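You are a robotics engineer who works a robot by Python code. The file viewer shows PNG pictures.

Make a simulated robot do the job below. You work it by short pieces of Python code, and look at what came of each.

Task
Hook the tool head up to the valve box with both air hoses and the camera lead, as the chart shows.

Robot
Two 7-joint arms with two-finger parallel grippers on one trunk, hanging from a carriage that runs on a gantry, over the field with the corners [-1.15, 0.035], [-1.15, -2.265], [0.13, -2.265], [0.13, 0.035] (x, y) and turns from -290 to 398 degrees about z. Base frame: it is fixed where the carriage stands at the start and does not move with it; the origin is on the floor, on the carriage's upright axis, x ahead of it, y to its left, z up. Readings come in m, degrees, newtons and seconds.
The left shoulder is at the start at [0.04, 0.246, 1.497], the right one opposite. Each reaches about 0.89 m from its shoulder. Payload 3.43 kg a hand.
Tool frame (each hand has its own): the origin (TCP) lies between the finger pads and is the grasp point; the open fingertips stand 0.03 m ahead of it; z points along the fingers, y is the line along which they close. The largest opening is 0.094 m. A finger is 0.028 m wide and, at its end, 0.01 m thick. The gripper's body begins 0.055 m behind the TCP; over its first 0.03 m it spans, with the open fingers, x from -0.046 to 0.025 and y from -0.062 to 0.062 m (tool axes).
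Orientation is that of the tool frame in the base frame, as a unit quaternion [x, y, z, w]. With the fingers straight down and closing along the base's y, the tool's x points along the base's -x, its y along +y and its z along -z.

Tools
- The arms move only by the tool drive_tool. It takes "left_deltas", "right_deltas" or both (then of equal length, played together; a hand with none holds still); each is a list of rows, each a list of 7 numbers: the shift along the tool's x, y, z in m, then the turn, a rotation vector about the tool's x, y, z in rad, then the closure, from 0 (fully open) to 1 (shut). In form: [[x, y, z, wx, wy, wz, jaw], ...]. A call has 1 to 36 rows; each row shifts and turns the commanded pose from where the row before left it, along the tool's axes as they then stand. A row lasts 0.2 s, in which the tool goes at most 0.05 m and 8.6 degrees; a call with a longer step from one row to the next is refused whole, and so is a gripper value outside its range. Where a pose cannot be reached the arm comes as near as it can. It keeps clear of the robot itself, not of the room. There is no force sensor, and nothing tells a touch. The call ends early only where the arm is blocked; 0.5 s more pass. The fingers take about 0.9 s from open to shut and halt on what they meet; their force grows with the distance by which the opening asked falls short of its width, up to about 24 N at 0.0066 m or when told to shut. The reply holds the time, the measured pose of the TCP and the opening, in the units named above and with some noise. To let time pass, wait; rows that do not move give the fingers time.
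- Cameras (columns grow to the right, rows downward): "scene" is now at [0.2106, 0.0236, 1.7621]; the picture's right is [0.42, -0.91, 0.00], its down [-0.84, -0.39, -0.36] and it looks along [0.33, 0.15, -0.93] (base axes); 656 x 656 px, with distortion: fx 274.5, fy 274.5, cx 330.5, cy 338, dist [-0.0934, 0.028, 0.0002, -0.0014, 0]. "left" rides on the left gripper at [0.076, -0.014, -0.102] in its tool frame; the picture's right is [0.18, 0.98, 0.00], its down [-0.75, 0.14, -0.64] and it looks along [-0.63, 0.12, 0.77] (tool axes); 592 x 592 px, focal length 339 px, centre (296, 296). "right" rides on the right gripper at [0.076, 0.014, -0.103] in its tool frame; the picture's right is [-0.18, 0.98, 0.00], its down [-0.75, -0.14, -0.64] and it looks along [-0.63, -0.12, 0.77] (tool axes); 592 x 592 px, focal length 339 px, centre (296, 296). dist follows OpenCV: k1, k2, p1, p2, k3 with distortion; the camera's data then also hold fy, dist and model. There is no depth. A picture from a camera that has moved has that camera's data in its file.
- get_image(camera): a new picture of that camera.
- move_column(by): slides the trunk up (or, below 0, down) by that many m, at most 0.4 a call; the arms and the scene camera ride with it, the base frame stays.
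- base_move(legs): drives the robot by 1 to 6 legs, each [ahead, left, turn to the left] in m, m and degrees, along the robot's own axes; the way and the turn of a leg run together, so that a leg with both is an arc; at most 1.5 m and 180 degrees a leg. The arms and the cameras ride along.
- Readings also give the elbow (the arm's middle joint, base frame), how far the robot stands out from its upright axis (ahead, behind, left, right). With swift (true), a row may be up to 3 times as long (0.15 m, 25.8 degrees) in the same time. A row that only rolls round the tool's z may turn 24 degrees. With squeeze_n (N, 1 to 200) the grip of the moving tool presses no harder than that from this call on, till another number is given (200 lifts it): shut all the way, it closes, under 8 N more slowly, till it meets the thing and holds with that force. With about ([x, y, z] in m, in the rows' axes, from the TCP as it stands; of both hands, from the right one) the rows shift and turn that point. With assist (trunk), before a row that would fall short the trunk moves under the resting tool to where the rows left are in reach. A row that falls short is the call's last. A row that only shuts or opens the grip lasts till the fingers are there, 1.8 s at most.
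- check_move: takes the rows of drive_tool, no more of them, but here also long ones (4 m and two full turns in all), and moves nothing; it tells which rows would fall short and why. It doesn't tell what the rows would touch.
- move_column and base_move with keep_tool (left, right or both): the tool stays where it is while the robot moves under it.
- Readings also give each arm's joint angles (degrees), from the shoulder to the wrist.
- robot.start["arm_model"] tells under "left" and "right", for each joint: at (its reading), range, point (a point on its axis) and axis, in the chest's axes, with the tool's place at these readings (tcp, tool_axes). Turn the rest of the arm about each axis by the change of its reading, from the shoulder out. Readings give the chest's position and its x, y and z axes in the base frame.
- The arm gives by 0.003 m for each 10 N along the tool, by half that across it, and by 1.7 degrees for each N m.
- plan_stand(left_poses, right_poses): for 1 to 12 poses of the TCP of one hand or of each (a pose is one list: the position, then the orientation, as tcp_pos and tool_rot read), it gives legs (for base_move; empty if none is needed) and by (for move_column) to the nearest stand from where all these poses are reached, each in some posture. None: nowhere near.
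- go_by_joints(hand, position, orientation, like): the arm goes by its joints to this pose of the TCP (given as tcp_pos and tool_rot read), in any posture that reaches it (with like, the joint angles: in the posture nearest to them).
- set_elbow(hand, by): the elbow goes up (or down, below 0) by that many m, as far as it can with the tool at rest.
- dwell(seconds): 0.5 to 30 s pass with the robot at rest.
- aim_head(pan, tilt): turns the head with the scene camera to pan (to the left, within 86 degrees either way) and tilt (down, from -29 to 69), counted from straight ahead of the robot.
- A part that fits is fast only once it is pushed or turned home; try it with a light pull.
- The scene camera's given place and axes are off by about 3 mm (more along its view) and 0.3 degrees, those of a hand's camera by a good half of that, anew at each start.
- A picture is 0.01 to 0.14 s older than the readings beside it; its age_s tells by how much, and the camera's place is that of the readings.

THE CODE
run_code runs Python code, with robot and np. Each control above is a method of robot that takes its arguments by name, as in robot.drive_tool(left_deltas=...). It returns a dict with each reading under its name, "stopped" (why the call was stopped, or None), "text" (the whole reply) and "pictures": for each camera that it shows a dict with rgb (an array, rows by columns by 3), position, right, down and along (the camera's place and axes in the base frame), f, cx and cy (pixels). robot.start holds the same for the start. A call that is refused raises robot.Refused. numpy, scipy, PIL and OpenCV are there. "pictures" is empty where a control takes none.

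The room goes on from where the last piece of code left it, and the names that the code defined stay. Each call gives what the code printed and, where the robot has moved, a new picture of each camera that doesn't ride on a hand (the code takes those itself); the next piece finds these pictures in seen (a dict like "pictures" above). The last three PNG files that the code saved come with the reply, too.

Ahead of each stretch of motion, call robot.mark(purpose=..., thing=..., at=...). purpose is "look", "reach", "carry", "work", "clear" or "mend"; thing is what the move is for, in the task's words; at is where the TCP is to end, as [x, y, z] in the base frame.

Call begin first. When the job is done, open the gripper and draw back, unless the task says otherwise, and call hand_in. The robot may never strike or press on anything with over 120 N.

Request:
begin()

```text
The code runs in /workdir/runs/start0.
clock: 0.0
left_tcp_pos: [0.489, 0.2561, 0.9992]
left_tool_rot: [-0.001, 1.0, 0.0, 0.0]
left_gripper_width: 0.0941
left_joint angles: [9.5, 0.2, 1.1, 88.9, 0.1, -98.4, -1.2]
left_elbow: [0.1269, 0.2467, 1.1678]
right_tcp_pos: [0.5788, -0.2185, 1.2625]
right_tool_rot: [0.0, 1.0, 0.0, 0.0]
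right_gripper_width: 0.094
right_joint angles: [101.9, 29.1, -105.0, 76.1, -83.6, 12.3, 136.4]
right_elbow: [0.3472, -0.3868, 1.5538]
trunk travel left (down, up): [-0.65, 0.131]
robot x, y, heading: [0.0008, -0.0016, 0.1]
stands out: [0.633, 0.094, 0.317, 0.464]
chest position: [0.0007, 0.0007, 1.4973]
chest axes: [[1.0, 0.0, 0.0], [0.0, 1.0, 0.0], [0.0, 0.0, 1.0]]
head pan, tilt: [25.1, 68.8]
at 0 s; pictures: scene
```

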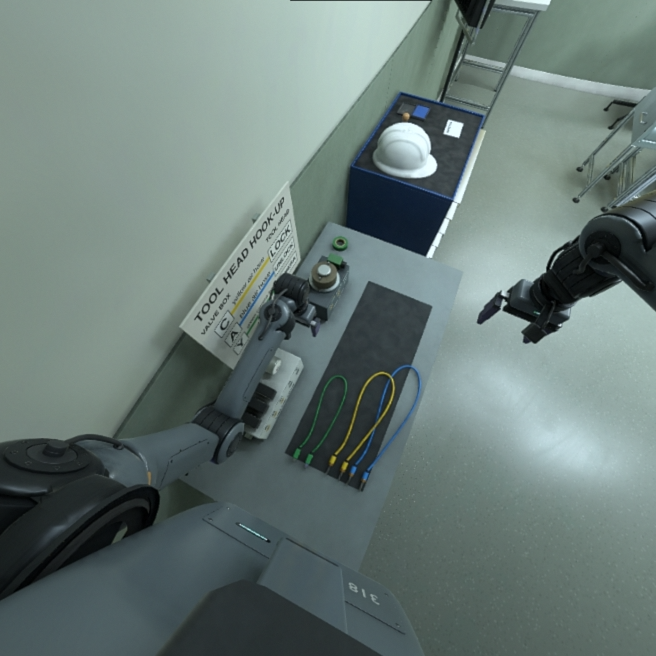

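```python
import numpy as np, cv2
from PIL import Image
print(robot.start.keys())
for k,v in robot.start.items():
    if k not in('pictures',): print(k, v)
for c in ['scene','left','right']:
    r=robot.get_image(camera=c)
    p=r['pictures'][c]
    print(c,{k:v for k,v in p.items() if k!='rgb'})
    Image.fromarray(p['rgb']).resize((1300,1300),Image.LANCZOS).save(f'{c}0.png')
```

```text
dict_keys(['stopped', 'text', 'clock', 'left_tcp_pos', 'left_tool_rot', 'left_gripper_width', 'left_joint angles', 'left_elbow', 'right_tcp_pos', 'right_tool_rot', 'right_gripper_width', 'right_joint angles', 'right_elbow', 'trunk travel left (down, up)', 'robot x, y, heading', 'stands out', 'chest position', 'chest axes', 'head pan, tilt', 'pictures', 'arm_model'])
stopped None
text clock: 0.0
left_tcp_pos: [0.489, 0.2561, 0.9992]
left_tool_rot: [-0.001, 1.0, 0.0, 0.0]
left_gripper_width: 0.0941
left_joint angles: [9.5, 0.2, 1.1, 88.9, 0.1, -98.4, -1.2]
left_elbow: [0.1269, 0.2467, 1.1678]
right_tcp_pos: [0.5788, -0.2185, 1.2625]
right_tool_rot: [0.0, 1.0, 0.0, 0.0]
right_gripper_width: 0.094
right_joint angles: [101.9, 29.1, -105.0, 76.1, -83.6, 12.3, 136.4]
right_elbow: [0.3472, -0.3868, 1.5538]
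trunk travel left (down, up): [-0.65, 0.131]
robot x, y, heading: [0.0008, -0.0016, 0.1]
stands out: [0.633, 0.094, 0.317, 0.464]
chest position: [0.0007, 0.0007, 1.4973]
chest axes: [[1.0, 0.0, 0.0], [0.0, 1.0, 0.0], [0.0, 0.0, 1.0]]
head pan, tilt: [25.1, 68.8]
clock 0.0
left_tcp_pos [0.489, 0.2561, 0.9992]
left_tool_rot [-0.001, 1.0, 0.0, 0.0]
left_gripper_width 0.0941
left_joint angles [9.5, 0.2, 1.1, 88.9, 0.1, -98.4, -1.2]
left_elbow [0.1269, 0.2467, 1.1678]
right_tcp_pos [0.5788, -0.2185, 1.2625]
right_tool_rot [0.0, 1.0, 0.0, 0.0]
right_gripper_width 0.094
right_joint angles [101.9, 29.1, -105.0, 76.1, -83.6, 12.3, 136.4]
right_elbow [0.3472, -0.3868, 1.5538]
trunk travel left (down, up) [-0.65, 0.131]
robot x, y, heading [0.0008, -0.0016, 0.1]
stands out [0.633, 0.094, 0.317, 0.464]
chest position [0.0007, 0.0007, 1.4973]
chest axes [[1.0, 0.0, 0.0], [0.0, 1.0, 0.0], [0.0, 0.0, 1.0]]
head pan, tilt [25.1, 68.8]
arm_model {'left': {'at': [9.51, 0.2, 1.08, 88.91, 0.11, -98.42, -1.2], 'range': [[-66.0, 170.0], [-23.0, 147.0], [-147.0, 147.0], [2.0, 144.0], [-84.0, 84.0], [-115.0, 115.0], [-172.0, 172.0]], 'point': [[0.04, 0.1732, 0.0], [0.04, 0.2462, 0.0], [0.0568, 0.2465, -0.1002], [0.1268, 0.2479, -0.329], [0.4113, 0.2534, -0.3184], [0.4886, 0.255, -0.307], [0.4886, 0.255, -0.362]], 'axis': [[0.0, -1.0, 0.0], [0.9863, 0.0, 0.1652], [-0.1652, -0.0035, 0.9863], [0.0191, -0.9998, -0.0003], [-0.1464, -0.0031, 0.9892], [0.021, -0.9998, 0.0], [0.0, 0.0, 1.0]], 'slides': [False, False, False, False, False, False, False], 'tcp': [0.4886, 0.255, -0.497], 'tool_axes': [[-1.0, 0.0, 0.0], [0.0, 1.0, 0.0], [0.0, 0.0, -1.0]]}, 'right': {'at': [101.93, 29.09, -105.03, 76.13, -83.65, 12.3, 136.39], 'range': [[-66.0, 170.0], [-23.0, 147.0], [-147.0, 147.0], [2.0, 144.0], [-84.0,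 84.0], [-115.0, 115.0], [-172.0, 172.0]], 'point': [[0.04, -0.1732, 0.0], [0.04, -0.2462, 0.0], [0.1269, -0.2956, 0.0184], [0.3457, -0.3845, 0.0564], [0.5668, -0.2066, 0.0322], [0.5788, -0.2182, -0.0441], [0.5788, -0.2182, -0.0991]], 'axis': [[0.0, -1.0, 0.0], [0.2068, 0.0, -0.9784], [0.855, -0.4862, 0.1807], [-0.0764, 0.2266, 0.971], [0.7071, -0.6743, 0.213], [0.6902, 0.7236, -0.0006], [-0.0005, -0.0003, -1.0]], 'slides': [False, False, False, False, False, False, False], 'tcp': [0.5787, -0.2182, -0.2341], 'tool_axes': [[-1.0, 0.0006, 0.0005], [0.0006, 1.0, -0.0003], [-0.0005, -0.0003, -1.0]]}}
scene {'position': array([0.2106, 0.0236, 1.7621]), 'right': array([ 0.4237, -0.9058,  0.    ]), 'down': array([-0.8443, -0.3949, -0.3624]), 'along': array([ 0.3282,  0.1535, -0.932 ]), 'f': 274.5, 'cx': 330.5, 'cy': 338.0, 'fy': 274.5, 'dist': array([-0.0934,  0.028 ,  0.0002, -0.0014,  0.    ]), 'model': 'radial', 'age_s': 0.047}
left {'position': array([0.4117, 0.2403, 1.1024]), 'right': array([-1.847e-01,  9.828e-01,  3.000e-04]), 'down': array([0.7538, 0.1414, 0.6417]), 'along': array([ 0.6305,  0.1188, -0.767 ]), 'f': 339.0, 'cx': 296.0, 'cy': 296.0, 'age_s': 0.014}
right {'position': array([ 0.5022, -0.2037,  1.3663]), 'right': array([ 0.1835,  0.983 , -0.001 ]), 'down': array([ 0.7536, -0.14  ,  0.6422]), 'along': array([ 0.6312, -0.1187, -0.7666]), 'f': 339.0, 'cx': 296.0, 'cy': 296.0, 'age_s': 0.039}
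at 0 s; pictures: scene0.png, left0.png, right0.png
```

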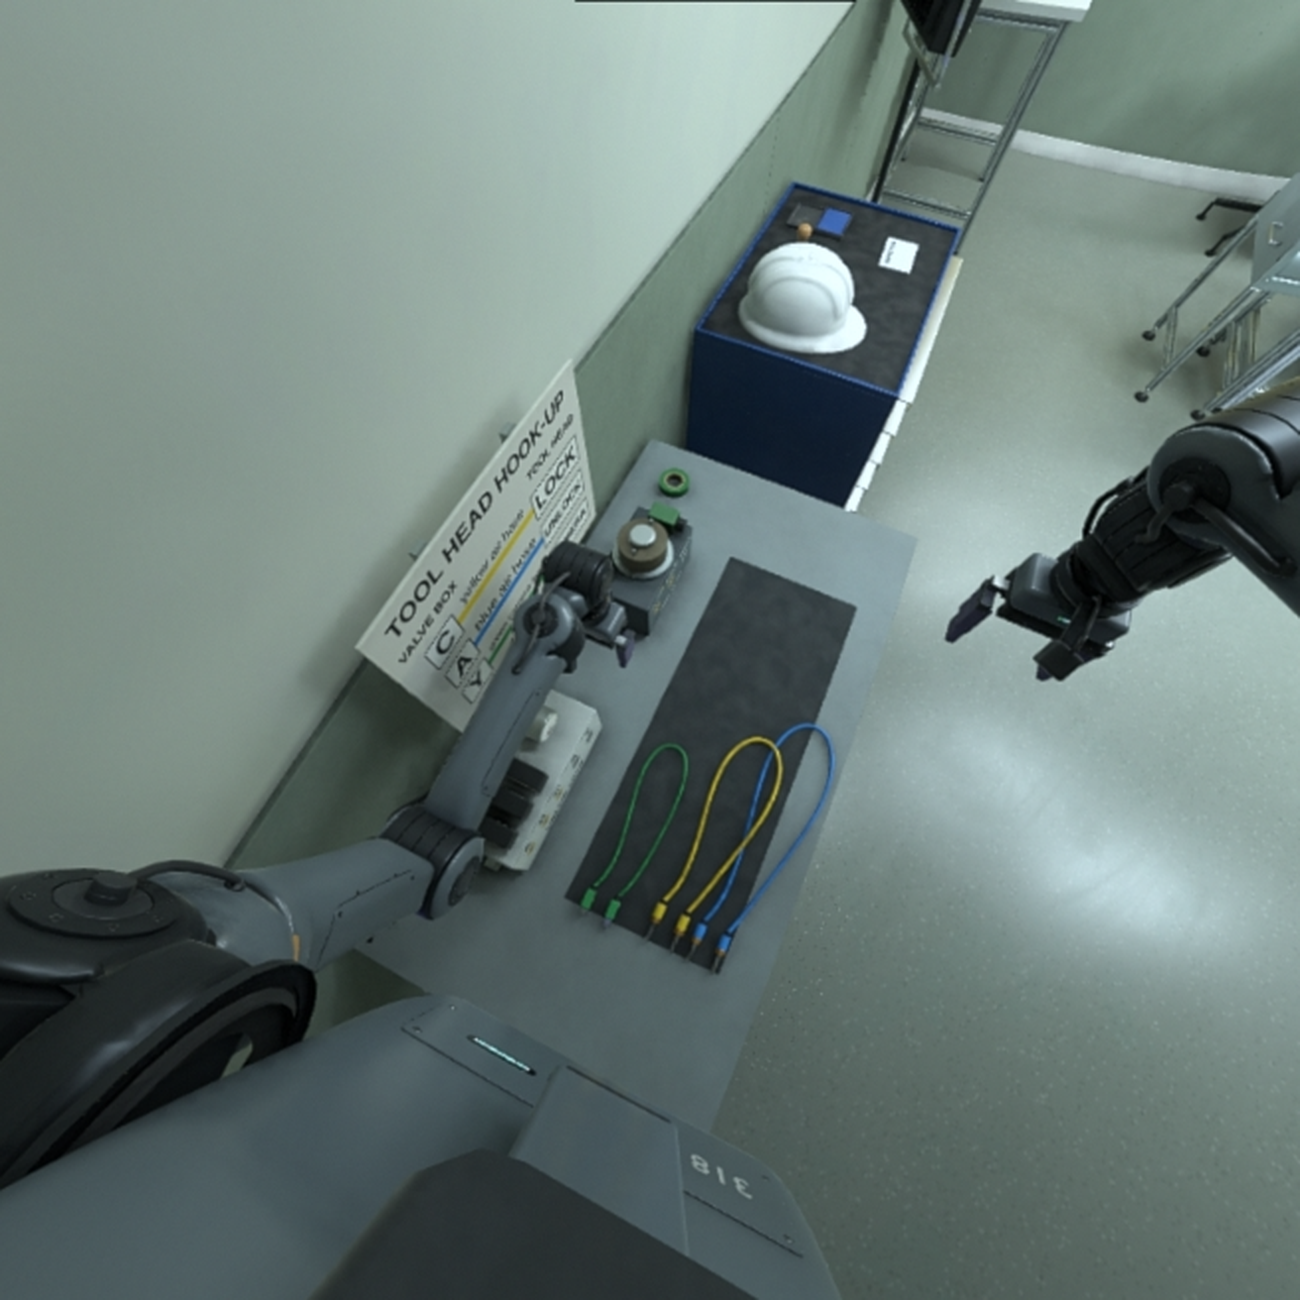

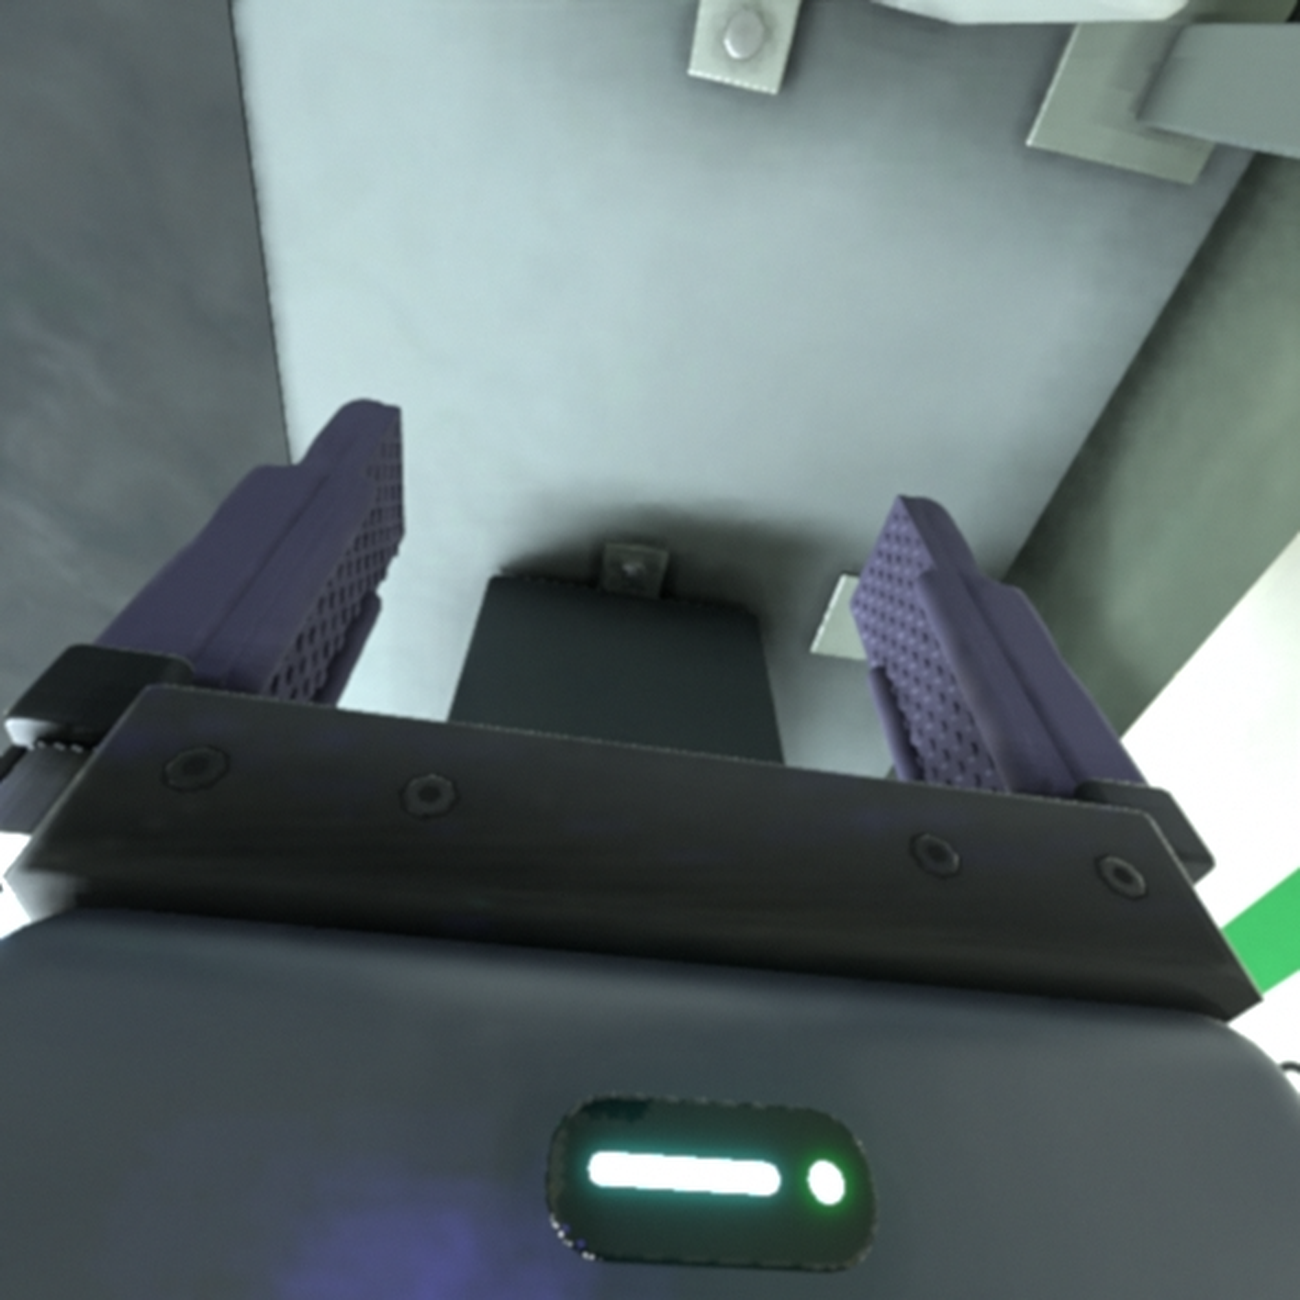

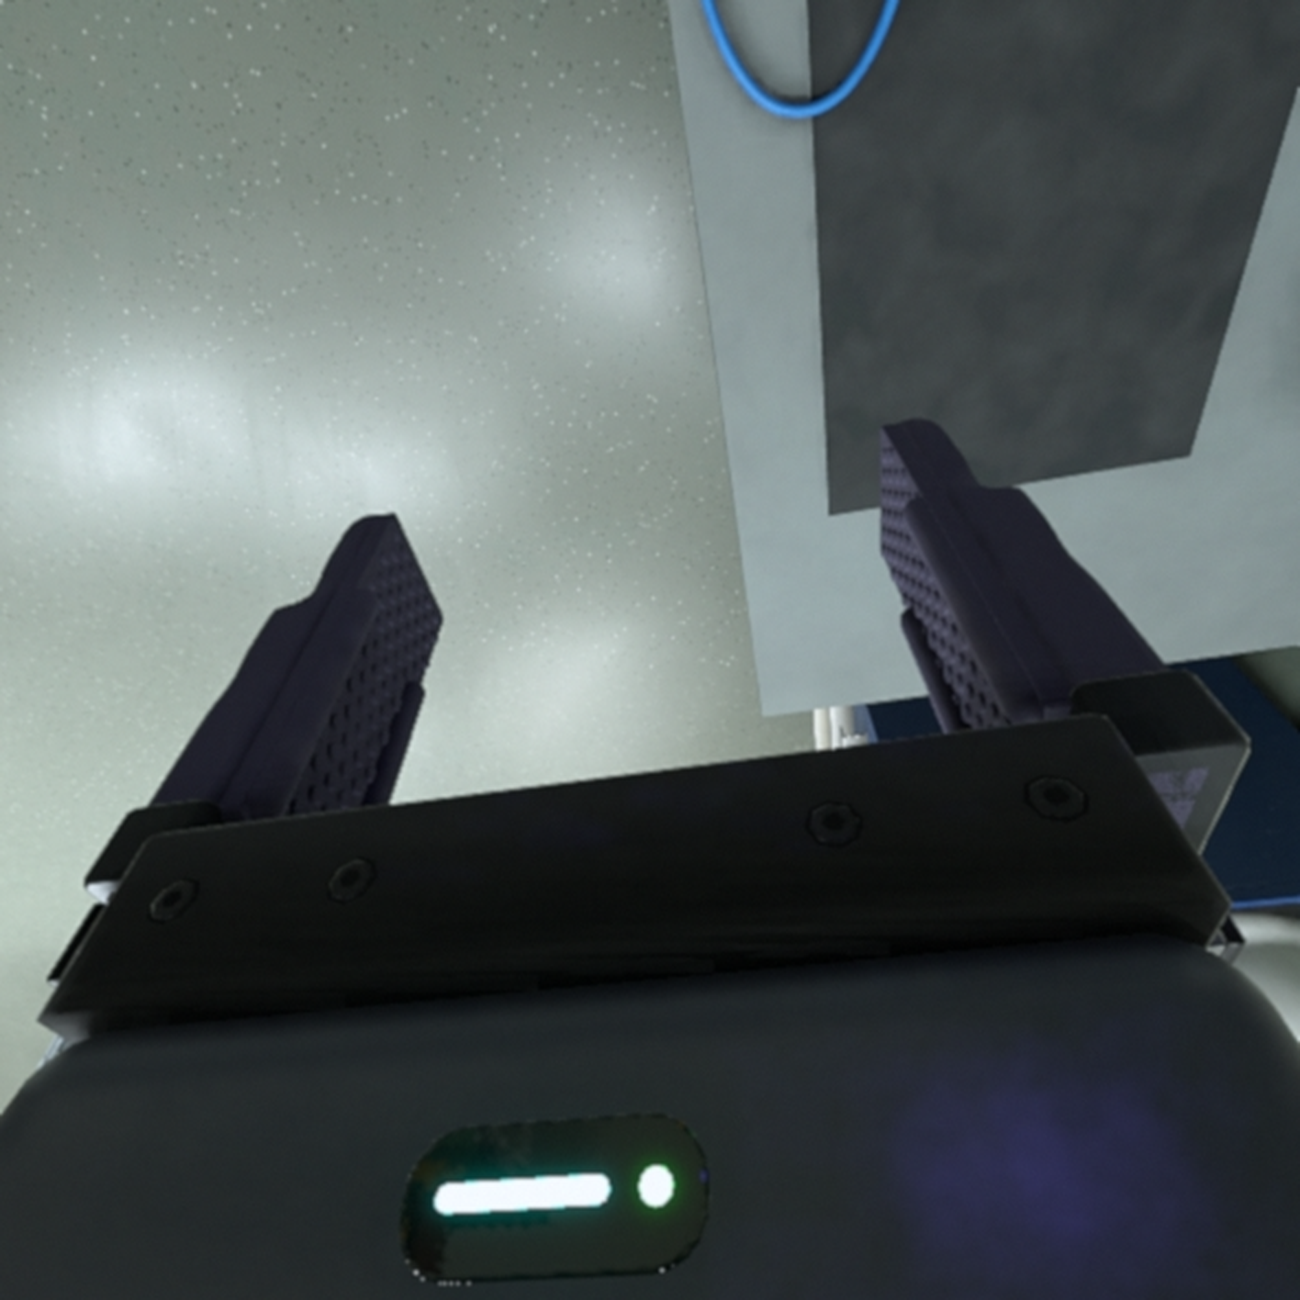

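```python
from scipy.spatial.transform import Rotation as R
def grab(c,n=1):
    ps=[robot.get_image(camera=c)['pictures'][c] for i in range(n)]
    p=dict(ps[-1]); p['rgb']=np.mean([q['rgb'].astype(float) for q in ps],0).round().astype(np.uint8)
    return p
def Kof(p): return np.array([[p['f'],0,p['cx']],[0,p.get('fy',p['f']),p['cy']],[0,0,1.]])
def Rof(p):
    M=np.array([p['right'],p['down'],p['along']],float).T
    U,_,Vt=np.linalg.svd(M); return U@Vt
def ray(p,uv):
    uv=np.array(uv,float).reshape(1,1,2)
    d=p.get('dist',None)
    n=cv2.undistortPointsIter(uv,Kof(p),np.array(d,float) if d is not None else np.zeros(5),None,None,(cv2.TERM_CRITERIA_COUNT,50,0)).ravel()
    v=Rof(p)@np.array([n[0],n[1],1]); return np.array(p['position'],float),v/np.linalg.norm(v)
def onplane(p,uv,val,ax=2):
    o,v=ray(p,uv); return o+v*(val-o[ax])/v[ax]
def proj(p,X):
    X=np.atleast_2d(np.array(X,float)); c=(X-np.array(p['position']))@Rof(p)
    d=p.get('dist',None)
    uv,_=cv2.projectPoints(c,np.zeros(3),np.zeros(3),Kof(p),np.array(d,float) if d is not None else np.zeros(5))
    return uv.reshape(-1,2)
def tri(obs):
    A=np.zeros((3,3));b=np.zeros(3);rs=[]
    for p,uv in obs:
        o,v=ray(p,uv);M=np.eye(3)-np.outer(v,v);A+=M;b+=M@o;rs.append((o,M))
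    X=np.linalg.solve(A,b)
    return X,[round(float(np.linalg.norm(M@(X-o))),4) for o,M in rs]
def crop(p,box,name,s=None,marks=None,grid=True,gamma=1.0):
    x0,y0,x1,y1=[int(v) for v in box]
    if s is None: s=max(1,int(1200/max(x1-x0,y1-y0)))
    im=Image.fromarray(p['rgb']).crop((x0,y0,x1,y1)).resize(((x1-x0)*s,(y1-y0)*s),Image.BICUBIC)
    a=np.array(im)
    if gamma!=1: a=(255*(a/255.)**gamma).astype(np.uint8)
    a=np.ascontiguousarray(a)
    if grid:
        st=10 if (x1-x0)<160 else (20 if (x1-x0)<330 else 50)
        for x in range((x0//st+1)*st,x1,st):
            X=int((x-x0+.5)*s); cv2.line(a,(X,0),(X,10),(255,0,0),1); cv2.putText(a,str(x),(X-14,24),0,0.45,(255,0,0),1)
        for y in range((y0//st+1)*st,y1,st):
            Y=int((y-y0+.5)*s); cv2.line(a,(0,Y),(10,Y),(255,0,0),1); cv2.putText(a,str(y),(12,Y+5),0,0.45,(255,0,0),1)
    if marks is not None:
        for m in np.atleast_2d(marks):
            cv2.drawMarker(a,(int((m[0]-x0+.5)*s),int((m[1]-y0+.5)*s)),(255,0,255),cv2.MARKER_CROSS,12,1)
    Image.fromarray(a).save(name)
S0=grab('scene',6); L0=grab('left',3); R0=grab('right',3)
crop(S0,(170,175,370,375),'a.png'); crop(S0,(230,335,440,505),'b.png'); crop(S0,(290,225,370,345),'c.png',gamma=0.7)
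```

```text
at 0 s; pictures: a.png, b.png, c.png
```

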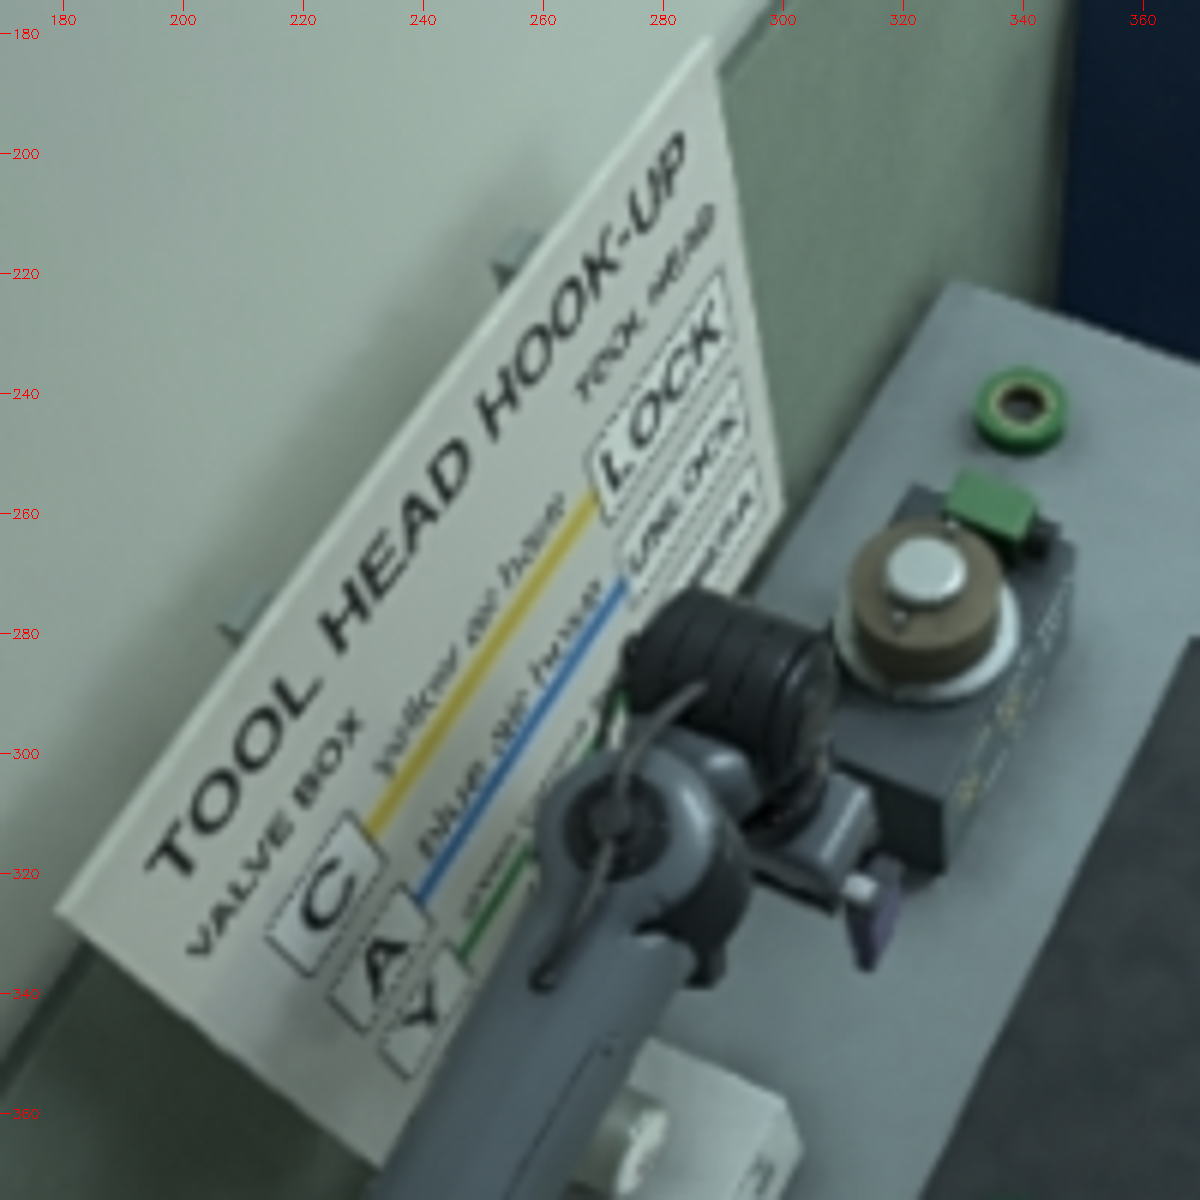

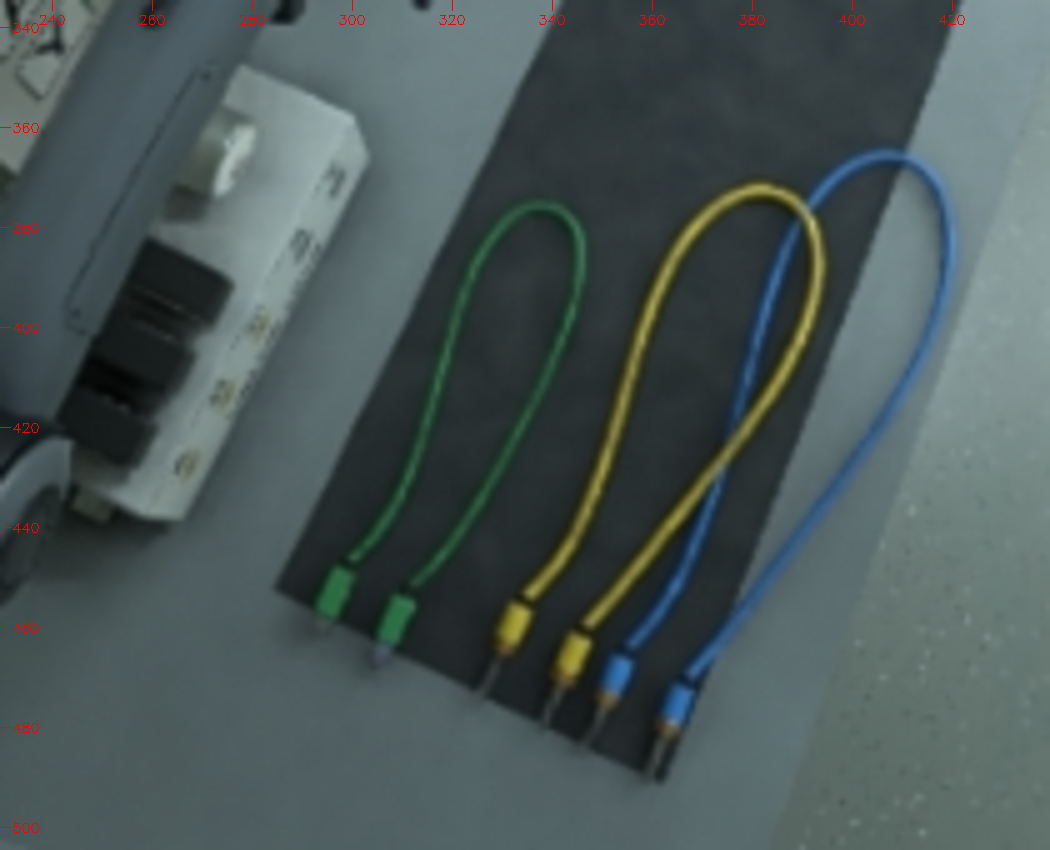

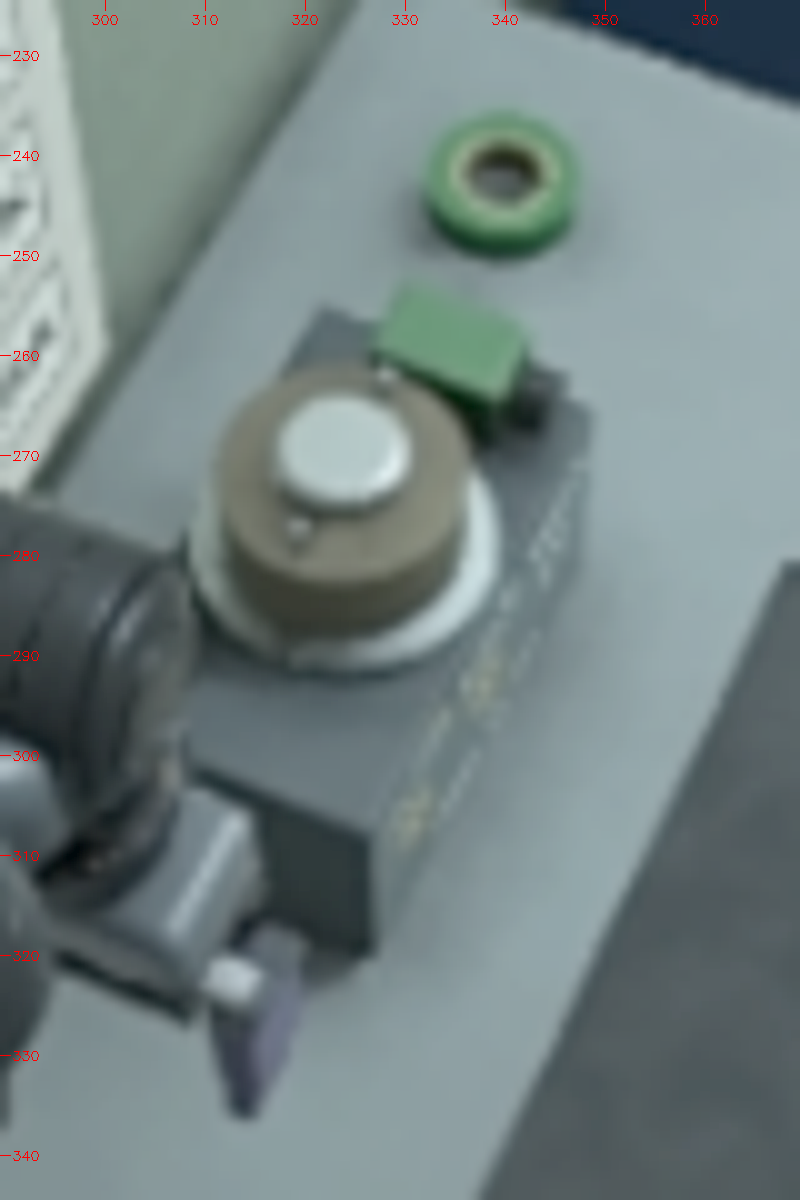

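```python
k=592/1300
# mat far corners
s=656/1300
for nm,a,b in [('mat far right',(856*s,606*s),(830*k,514*k)),('mat far left',(730*s,557*s),(1191*k,455*k)),('bench corner',(917*s,540*s),(763*k,715*k))]:
    print(nm,tri([(S0,np.array(a)-.5),(R0,np.array(b)-.5)]))
crop(S0,(355,255,470,320),'a.png')
```

```text
mat far right (array([ 0.8208625 , -0.11854503,  0.84090701]), [0.0002, 0.0002])
mat far left (array([0.81276514, 0.14361607, 0.85032953]), [0.001, 0.001])
bench corner (array([ 1.02215576, -0.19025125,  0.85056967]), [0.0033, 0.0033])
at 0 s; pictures: a.png
```

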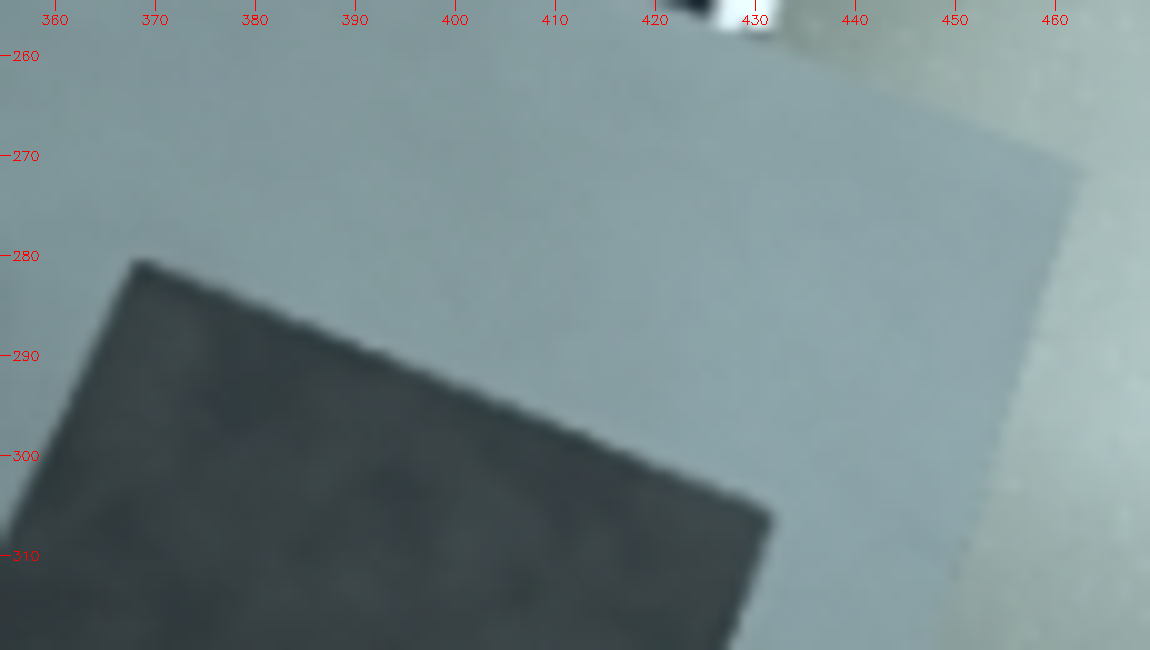

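```python
def ortho(p,O,U,V,w,h,res,name=None,gamma=1.0,lab=None,step=0.05):
    # O top-left; U right; V down
    O,U,V=map(lambda a:np.array(a,float),(O,U,V))
    nu,nv=int(w/res),int(h/res)
    uu,vv=np.meshgrid(np.arange(nu)*res,np.arange(nv)*res)
    X=O+uu[...,None]*U+vv[...,None]*V
    c=(X.reshape(-1,3)-np.array(p['position']))@Rof(p)
    x=c[:,0]/c[:,2];y=c[:,1]/c[:,2];r2=x*x+y*y
    d=p.get('dist',None)
    if d is not None:
        k1,k2,p1,p2,k3=d; f=1+k1*r2+k2*r2**2+k3*r2**3
        x,y=x*f+2*p1*x*y+p2*(r2+2*x*x),y*f+p1*(r2+2*y*y)+2*p2*x*y
    mu=(x*p['f']+p['cx']).reshape(nv,nu).astype(np.float32); mv=(y*p.get('fy',p['f'])+p['cy']).reshape(nv,nu).astype(np.float32)
    mu[(c[:,2]<=0).reshape(nv,nu)]=-10
    a=cv2.remap(p['rgb'],mu,mv,cv2.INTER_CUBIC)
    if gamma!=1: a=(255*(a/255.)**gamma).astype(np.uint8)
    raw=a.copy()
    iu=int(np.argmax(abs(U)));iv=int(np.argmax(abs(V)))
    for t in np.arange(-2,2,step):
        X_=(t-O[iu])/U[iu]/res
        if 0<X_<nu: cv2.line(a,(int(round(X_)),0),(int(round(X_)),12),(255,0,0),1); cv2.putText(a,'%.3f'%t if step<0.01 else '%.2f'%t,(int(X_)-18,26),0,0.42,(255,0,0),1)
        Y_=(t-O[iv])/V[iv]/res
        if 0<Y_<nv: cv2.line(a,(0,int(round(Y_))),(12,int(round(Y_))),(255,0,0),1); cv2.putText(a,'%.3f'%t if step<0.01 else '%.2f'%t,(14,int(Y_)+4),0,0.42,(255,0,0),1)
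    if name: Image.fromarray(a).save(name)
    return raw
_=ortho(S0,(-0.2,0.6,0.85),(1,0,0),(0,-1,0),1.3,0.9,0.001,'a.png',gamma=.8)
for uv in [(303,366),(266,438),(327,320),(347,279)]:
    print(uv,onplane(S0,uv,0.85))
```

```text
(303, 366) [0.39835456 0.21565164 0.85      ]
(266, 438) [0.13749326 0.2147182  0.85      ]
(327, 320) [0.59040748 0.21538357 0.85      ]
(347, 279) [0.78344592 0.22021627 0.85      ]
at 0 s; pictures: a.png
```

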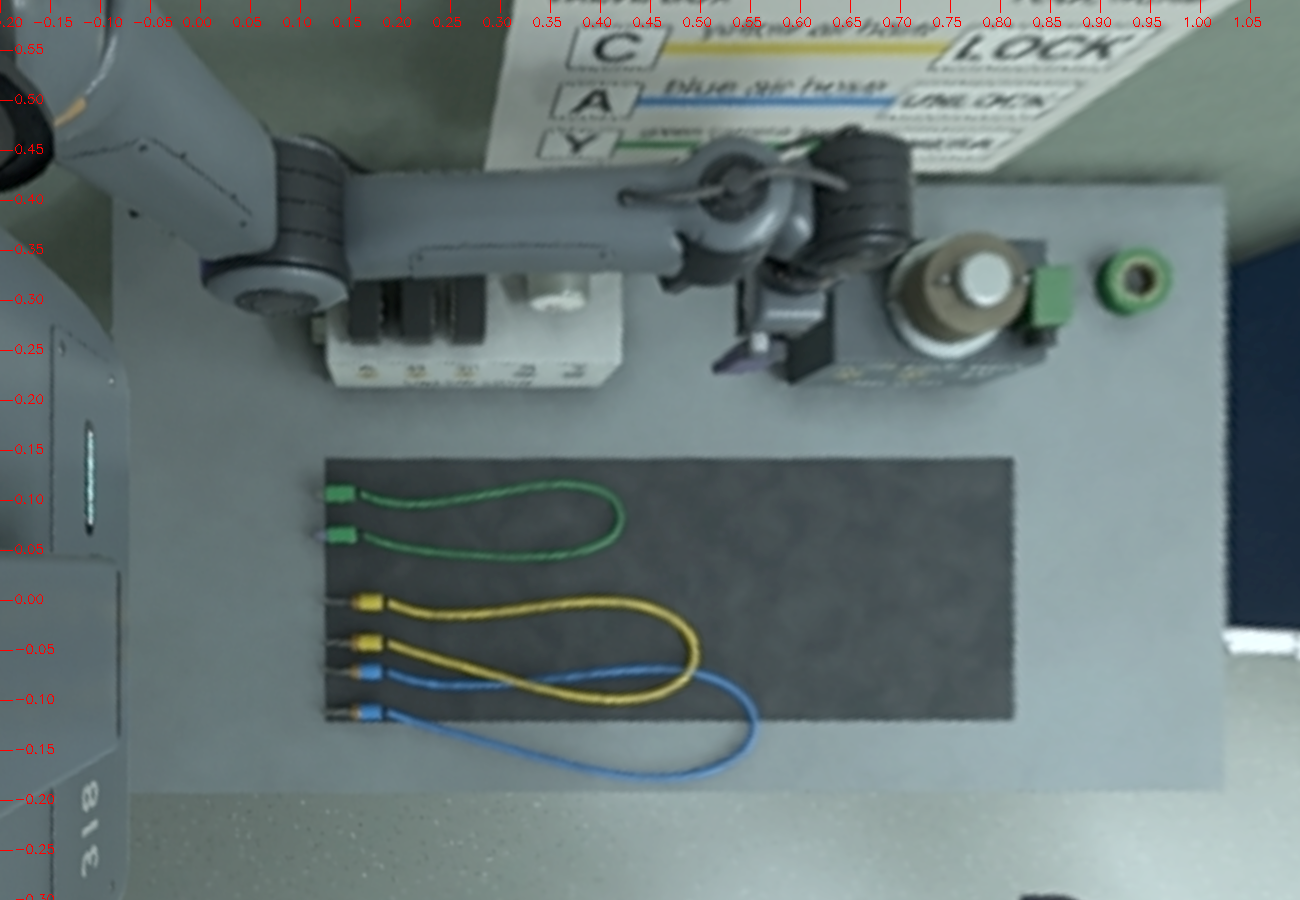

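```python
S0=grab('scene',12)
_=ortho(S0,(0.1,0.215,0.97),(1,0,0),(0,0,-1),0.35,0.14,0.0003,'a.png',gamma=.9,step=0.02)
_=ortho(S0,(0.55,0.215,0.97),(1,0,0),(0,0,-1),0.3,0.14,0.00025,'b.png',gamma=.7,step=0.02)
_=ortho(S0,(0.09,0.14,0.858),(1,0,0),(0,-1,0),0.15,0.28,0.00025,'c.png',gamma=.7,step=0.02)
```

```text
at 0 s; pictures: a.png, b.png, c.png
```

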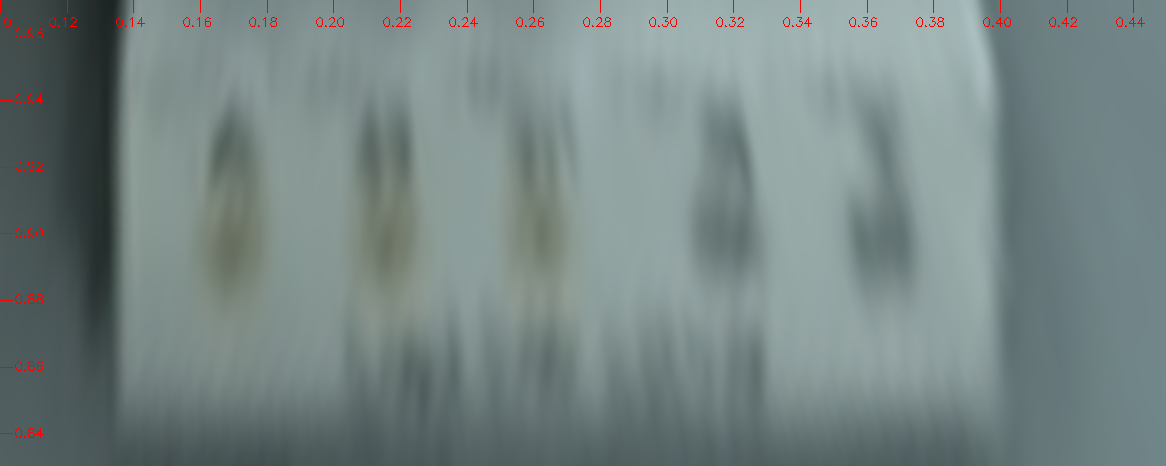

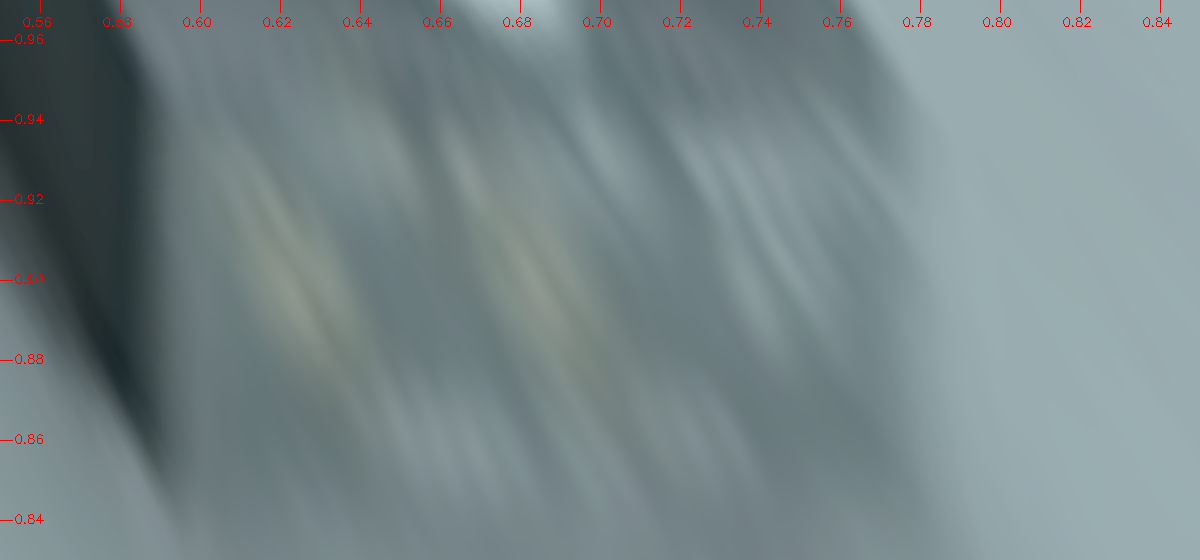

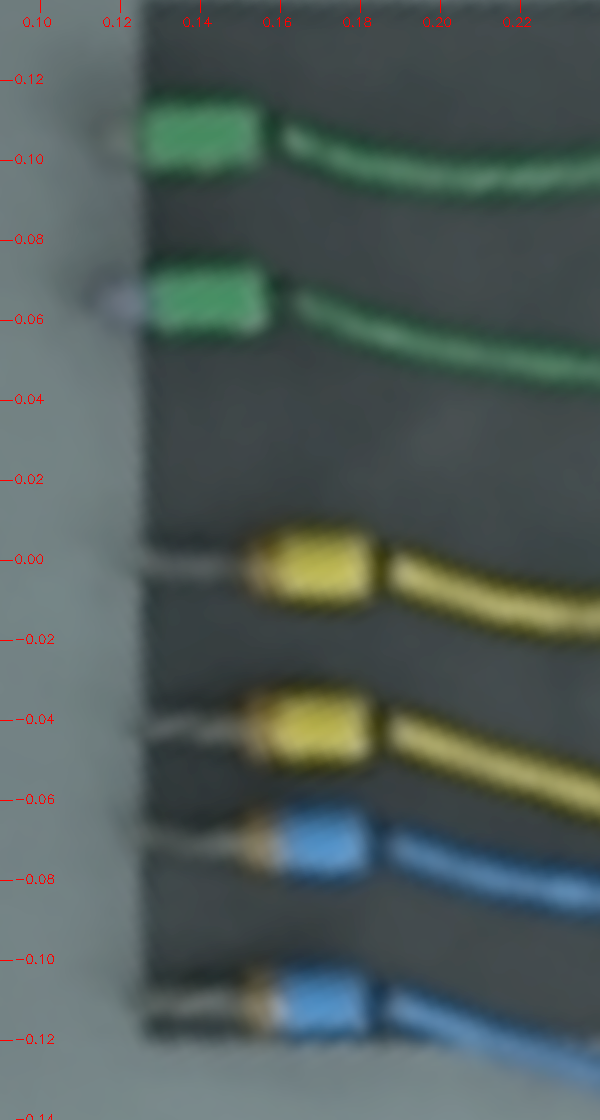

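```python
from scipy.optimize import least_squares
AM=robot.start['arm_model']
def fk(side,q,full=False):
    m=AM[side]; Rm=np.eye(3); t=np.zeros(3); pts=[]
    for i in range(7):
        a=np.array(m['axis'][i]); a=a/np.linalg.norm(a); p=np.array(m['point'][i])
        pts.append(Rm@p+t)
        Ri=R.from_rotvec(a*np.radians(q[i]-m['at'][i])).as_matrix()
        t=Rm@(p-Ri@p)+t; Rm=Rm@Ri
    P=Rm@np.array(m['tcp'])+t; Ax=Rm@np.array(m['tool_axes']).T
    return (P,Ax,pts) if full else (P,Ax)
def toolR(yaw,tilt):
    # yaw: direction of plug tip (deg), tilt from vertical toward the tip; camera on tip side
    d=np.array([np.cos(np.radians(yaw)),np.sin(np.radians(yaw)),0]); up=np.array([0,0,1.]); t=np.radians(tilt)
    z=np.sin(t)*d-np.cos(t)*up; x=np.cos(t)*d+np.sin(t)*up
    return np.array([x,np.cross(z,x),z]).T
def ik(side,P,Rt,stand,q0,w=0.02):
    bx,by,h,cz=stand; Rc=R.from_euler('z',h,degrees=True).as_matrix()
    Pc=Rc.T@(np.array(P)-[bx,by,cz]); Rr=Rc.T@Rt
    rg=np.array(AM[side]['range']); mid=rg.mean(1); hw=(rg[:,1]-rg[:,0])/2
    def f(q):
        p,A=fk(side,q)
        return np.r_[(p-Pc)*10,R.from_matrix(A@Rr.T).as_rotvec()*3,w*((q-mid)/hw)**3]
    s=least_squares(f,np.clip(q0,rg[:,0]+1,rg[:,1]-1),bounds=(rg[:,0],rg[:,1]),x_scale=50,max_nfev=60)
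    return s.x,np.linalg.norm(s.fun[:6]),np.min(np.minimum(s.x-rg[:,0],rg[:,1]-s.x))
qR=np.array(robot.start['right_joint angles'])
import time
for stand in [(0.13,-0.40,90,1.45),(0.13,-0.35,70,1.42),(0.13,-0.3,55,1.42),(0.13,-0.45,70,1.38)]:
    print(stand)
    for tilt in [40]:
        q=qR.copy()
        for nm,P,yaw in [('pickG',(0.15,0.1,0.882),180),('pickB',(0.18,-0.11,0.882),180),('A',(0.17,0.18,0.92),90),('Y',(0.364,0.18,0.92),90),('cam',(0.745,0.18,0.92),90)]:
            q,e,mg=ik('right',P,toolR(yaw,tilt),stand,q)
            print('  ',tilt,nm,q.round(0),round(e,3),round(mg))
```

```text
(0.13, -0.4, 90, 1.45)
   40 pickG [ 26.  -3.  -1.  45. -65. -48. 150.] 0.001 19
   40 pickB [-10.  12. -13.  93. -70. -39. 172.] 0.0 0
   40 A [ 10. -17. -17.  69.  30. -39. 167.] 0.0 5
   40 Y [  6. -13.  12.  82.   6. -46. 158.] 0.0 10
   40 cam [ 45.  12.  83.  41.   6. -53.  93.] 0.0 35
(0.13, -0.35, 70, 1.42)
   40 pickG [ 30. -14. -15.  39. -66. -50. 150.] 0.0 9
   40 pickB [ -5.   2. -20.  91. -84. -49. 172.] 0.044 0
   40 A [  9. -21. -38.  67.  30. -43. 168.] 0.0 2
   40 Y [  7. -15. -10.  80.   8. -50. 159.] 0.0 8
   40 cam [ 52.  -1.  67.  35.  12. -51.  91.] 0.0 22
(0.13, -0.3, 55, 1.42)
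   40 pickG [ 27. -22. -22.  35. -65. -54. 144.] 0.0 1
   40 pickB [ -1.   5. -35.  89. -84. -46. 172.] 0.079 0
   40 A [  5. -23. -50.  66.  28. -43. 167.] 0.0 0
   40 Y [  6. -17. -22.  77.   5. -50. 160.] 0.0 6
   40 cam [ 56.  -0.  48.  12.   0. -41. 108.] 0.011 10
(0.13, -0.45, 70, 1.38)
   40 pickG [ 59. -19. -62.   9. -63.   1. 172.] 0.323 0
   40 pickB [ 52. -16. -54.   2. -76.  -3. 156.] 1.058 0
   40 A [ 55. -23.  -1.   2.  -6. -20. 172.] 1.206 0
   40 Y [ 63. -20.  78.   2.  29.  -1.  93.] 0.539 0
   40 cam [ 60.   8.  44.  10.   0. -38. 121.] 0.322 8
at 0 s; pictures: none, as the robot has not moved
```

```python
def rot(a,t):
    x,y,z=a;c=np.cos(t);s=np.sin(t);C=1-c
    return np.array([[c+x*x*C,x*y*C-z*s,x*z*C+y*s],[y*x*C+z*s,c+y*y*C,y*z*C-x*s],[z*x*C-y*s,z*y*C+x*s,c+z*z*C]])
AMn={s:(np.array([np.array(a)/np.linalg.norm(a) for a in AM[s]['axis']]),np.array(AM[s]['point']),np.array(AM[s]['at']),np.array(AM[s]['tcp']),np.array(AM[s]['tool_axes']).T,np.array(AM[s]['range'])) for s in AM}
def fkJ(side,q):
    ax,pt,at,tcp,TA,rg=AMn[side]; Rm=np.eye(3);t=np.zeros(3);ps=[];as_=[]
    for i in range(7):
        ps.append(Rm@pt[i]+t);as_.append(Rm@ax[i])
        Ri=rot(ax[i],np.radians(q[i]-at[i])); t=Rm@(pt[i]-Ri@pt[i])+t; Rm=Rm@Ri
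    P=Rm@tcp+t; ps=np.array(ps);as_=np.array(as_)
    return P,Rm@TA,np.vstack([np.cross(as_,P-ps).T,as_.T]),ps
def ik2(side,P,Rt,stand,q0,it=60):
    bx,by,h,cz=stand; Rc=rot([0,0,1],np.radians(h))
    Pc=Rc.T@(np.array(P)-[bx,by,cz]); Rr=Rc.T@Rt; rg=AMn[side][5]; q=np.array(q0,float)
    for k in range(it):
        p,A,J,ps=fkJ(side,q)
        e=np.r_[Pc-p,0.3*cv2.Rodrigues(Rr@A.T)[0].ravel()]; J=J.copy(); J[3:]*=0.3
        Jp=J.T@np.linalg.inv(J@J.T+1e-4*np.eye(6))
        g=np.exp(-(q-rg[:,0])/15)-np.exp(-(rg[:,1]-q)/15)
        dq=np.degrees(Jp@e)+(np.eye(7)-Jp@J)@g*(15 if k<it-6 else 0)
        m=abs(dq).max()
        if m>20:dq*=20/m
        q=np.clip(q+dq,rg[:,0],rg[:,1])
    return q,np.linalg.norm(e),np.min(np.minimum(q-rg[:,0],rg[:,1]-q)),Rc@ps[3]+[bx,by,cz]
poses=[('pickG',(0.15,0.1,0.882),180),('pickB',(0.18,-0.11,0.882),180),('A',(0.17,0.18,0.92),90),('Y',(0.364,0.18,0.92),90),('cam',(0.745,0.18,0.92),90)]
seeds=[qR,[20,30,0,70,-30,-40,120],[40,40,60,70,0,-40,90],[60,50,-60,70,-40,-20,140]]
t0=time.time()
for tilt in [20,40]:
  for stand in [(0.13,-0.40,90,1.40),(0.13,-0.3,90,1.45),(0.13,-0.4,110,1.40),(0.13,-0.3,110,1.45),(0.13,-0.25,70,1.45)]:
    print(stand,tilt)
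    for nm,P,yaw in poses:
        rs=[ik2('right',P,toolR(yaw,tilt),stand,s,40) for s in seeds]
        rs=[r for r in rs if r[1]<2e-3]
        if rs:
            r=max(rs,key=lambda r:r[2]); print('   ',nm,r[0].round(0),round(r[2]),r[3].round(2))
        else: print('   ',nm,'none')
print(time.time()-t0)
```

```text
(0.13, -0.4, 90, 1.4) 20
    pickG [ 18. -15.   4.  69. -49. -84. 140.] 8 [ 0.29 -0.23  1.1 ]
    pickB [-25. -20.  -4. 112. -23. -88. 109.] 3 [ 0.26 -0.47  1.1 ]
    A [ 22. -18. -20.  67.  48. -69. 156.] 5 [ 0.26 -0.21  1.11]
    Y [ 16.  -8.   1.  81.  34. -75. 146.] 15 [ 0.33 -0.23  1.09]
    cam [ 39.  18.  45.  44.   4. -70. 129.] 41 [ 0.5  -0.14  1.17]
(0.13, -0.3, 90, 1.45) 20
    pickG [  1. -11.  -4.  82. -47. -78. 140.] 12 [ 0.31 -0.22  1.12]
    pickB [-33.   1. -14. 112. -42. -70. 143.] 24 [ 0.38 -0.42  1.15]
    A [  5. -14. -27.  81.  51. -65. 155.] 9 [ 0.28 -0.2   1.13]
    Y [ -1. -10.   2.  95.  28. -71. 147.] 13 [ 0.32 -0.24  1.12]
    cam [ 24.  12.  56.  61. -11. -73. 135.] 35 [ 0.47 -0.11  1.16]
(0.13, -0.4, 110, 1.4) 20
    pickG [ 10. -18.  32.  88. -60. -91. 140.] 5 [ 0.24 -0.23  1.08]
    pickB none
    A [  76.   36. -110.   88.  -54.  -30.  -21.] 30 [0.42 0.04 1.32]
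    Y [  69.   65. -106.   98.  -42.  -28.  -45.] 41 [ 0.57 -0.03  1.33]
    cam [  56.   83. -106.   59.  -22.   16.  -78.] 41 [ 0.64 -0.11  1.35]
(0.13, -0.3, 110, 1.45) 20
    pickG [ -9. -14.  19.  96. -56. -78. 145.] 9 [ 0.29 -0.22  1.12]
    pickB [-44.   6.  -9. 118. -31. -60. 150.] 22 [ 0.45 -0.37  1.19]
    A [  66.   36. -110.   98.  -52.  -43.  -15.] 32 [0.42 0.13 1.32]
    Y [  56.   69. -106.  108.  -30.  -39.  -48.] 36 [0.59 0.04 1.36]
    cam [  39.   88. -108.   71.   -3.   10.  -71.] 39 [ 0.66 -0.05  1.41]
(0.13, -0.25, 70, 1.45) 20
    pickG [  3. -13. -23.  75. -45. -77. 138.] 10 [ 0.31 -0.23  1.12]
    pickB [-29.   4. -25. 108. -44. -74. 137.] 27 [ 0.34 -0.43  1.14]
    A [  4. -19. -43.  74.  46. -64. 157.] 4 [ 0.27 -0.21  1.14]
    Y [  1. -11. -17.  88.  28. -70. 148.] 12 [ 0.32 -0.24  1.12]
    cam [ 31.   6.  33.  52. -11. -69. 138.] 29 [ 0.49 -0.13  1.18]
(0.13, -0.4, 90, 1.4) 40
    pickG [ 24.  -9.  11.  56. -76. -62. 156.] 8 [ 0.33 -0.2   1.1 ]
    pickB none
    A [  9. -18. -19.  78.  37. -46. 160.] 5 [ 0.26 -0.28  1.09]
    Y [  6. -14.  10.  91.  10. -54. 155.] 9 [ 0.3  -0.3   1.07]
    cam [ 35.  12.  64.  53. -20. -60. 133.] 35 [ 0.47 -0.16  1.14]
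(0.13, -0.3, 90, 1.45) 40
    pickG [  7.  -3.  -1.  71. -74. -51. 161.] 10 [ 0.36 -0.19  1.12]
    pickB [-28.  10.  -9. 105. -66. -42. 163.] 9 [ 0.43 -0.39  1.14]
    A [ -7. -16. -23.  88.  36. -39. 161.] 7 [ 0.27 -0.27  1.13]
    Y [-11. -15.  10. 100.   2. -47. 160.] 8 [ 0.29 -0.29  1.12]
    cam [ 25.   7.  76.  63. -35. -62. 136.] 30 [ 0.45 -0.11  1.15]
(0.13, -0.4, 110, 1.4) 40
    pickG none
    pickB none
    A [  68.   39. -109.   96.  -39.  -57.  -29.] 38 [0.44 0.03 1.29]
    Y [  58.   70. -106.  105.   -8.  -47.  -64.] 39 [ 0.6  -0.06  1.32]
    cam [ 28.  19.  96.  65. -28. -69. 129.] 42 [ 0.43 -0.1   1.12]
(0.13, -0.3, 110, 1.45) 40
    pickG [ -8.   3.  14.  88. -75. -44. 168.] 4 [ 0.37 -0.18  1.11]
    pickB [-44.   7.   2. 112. -54. -33. 159.] 13 [ 0.46 -0.36  1.19]
    A [  63.   35. -117.  101.  -35.  -69.  -21.] 30 [0.42 0.12 1.3 ]
    Y [  41.   69. -108.  110.   20.  -53.  -81.] 34 [0.6  0.01 1.33]
    cam [  22.   85. -107.   70.   32.   -1.  -65.] 40 [ 0.66 -0.05  1.39]
(0.13, -0.25, 70, 1.45) 40
    pickG [ 11.  -8. -20.  63. -72. -51. 158.] 12 [ 0.36 -0.19  1.13]
    pickB [-18.  14. -26. 101. -71. -43. 165.] 7 [ 0.41 -0.39  1.13]
    A [ -8. -17. -39.  82.  34. -38. 159.] 6 [ 0.26 -0.28  1.13]
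    Y [-10. -13.  -9.  94.   4. -47. 158.] 10 [ 0.29 -0.29  1.12]
    cam [ 28.   2.  51.  55. -32. -56. 140.] 25 [ 0.47 -0.14  1.16]
3.243657350540161
at 0 s; pictures: none, as the robot has not moved
```

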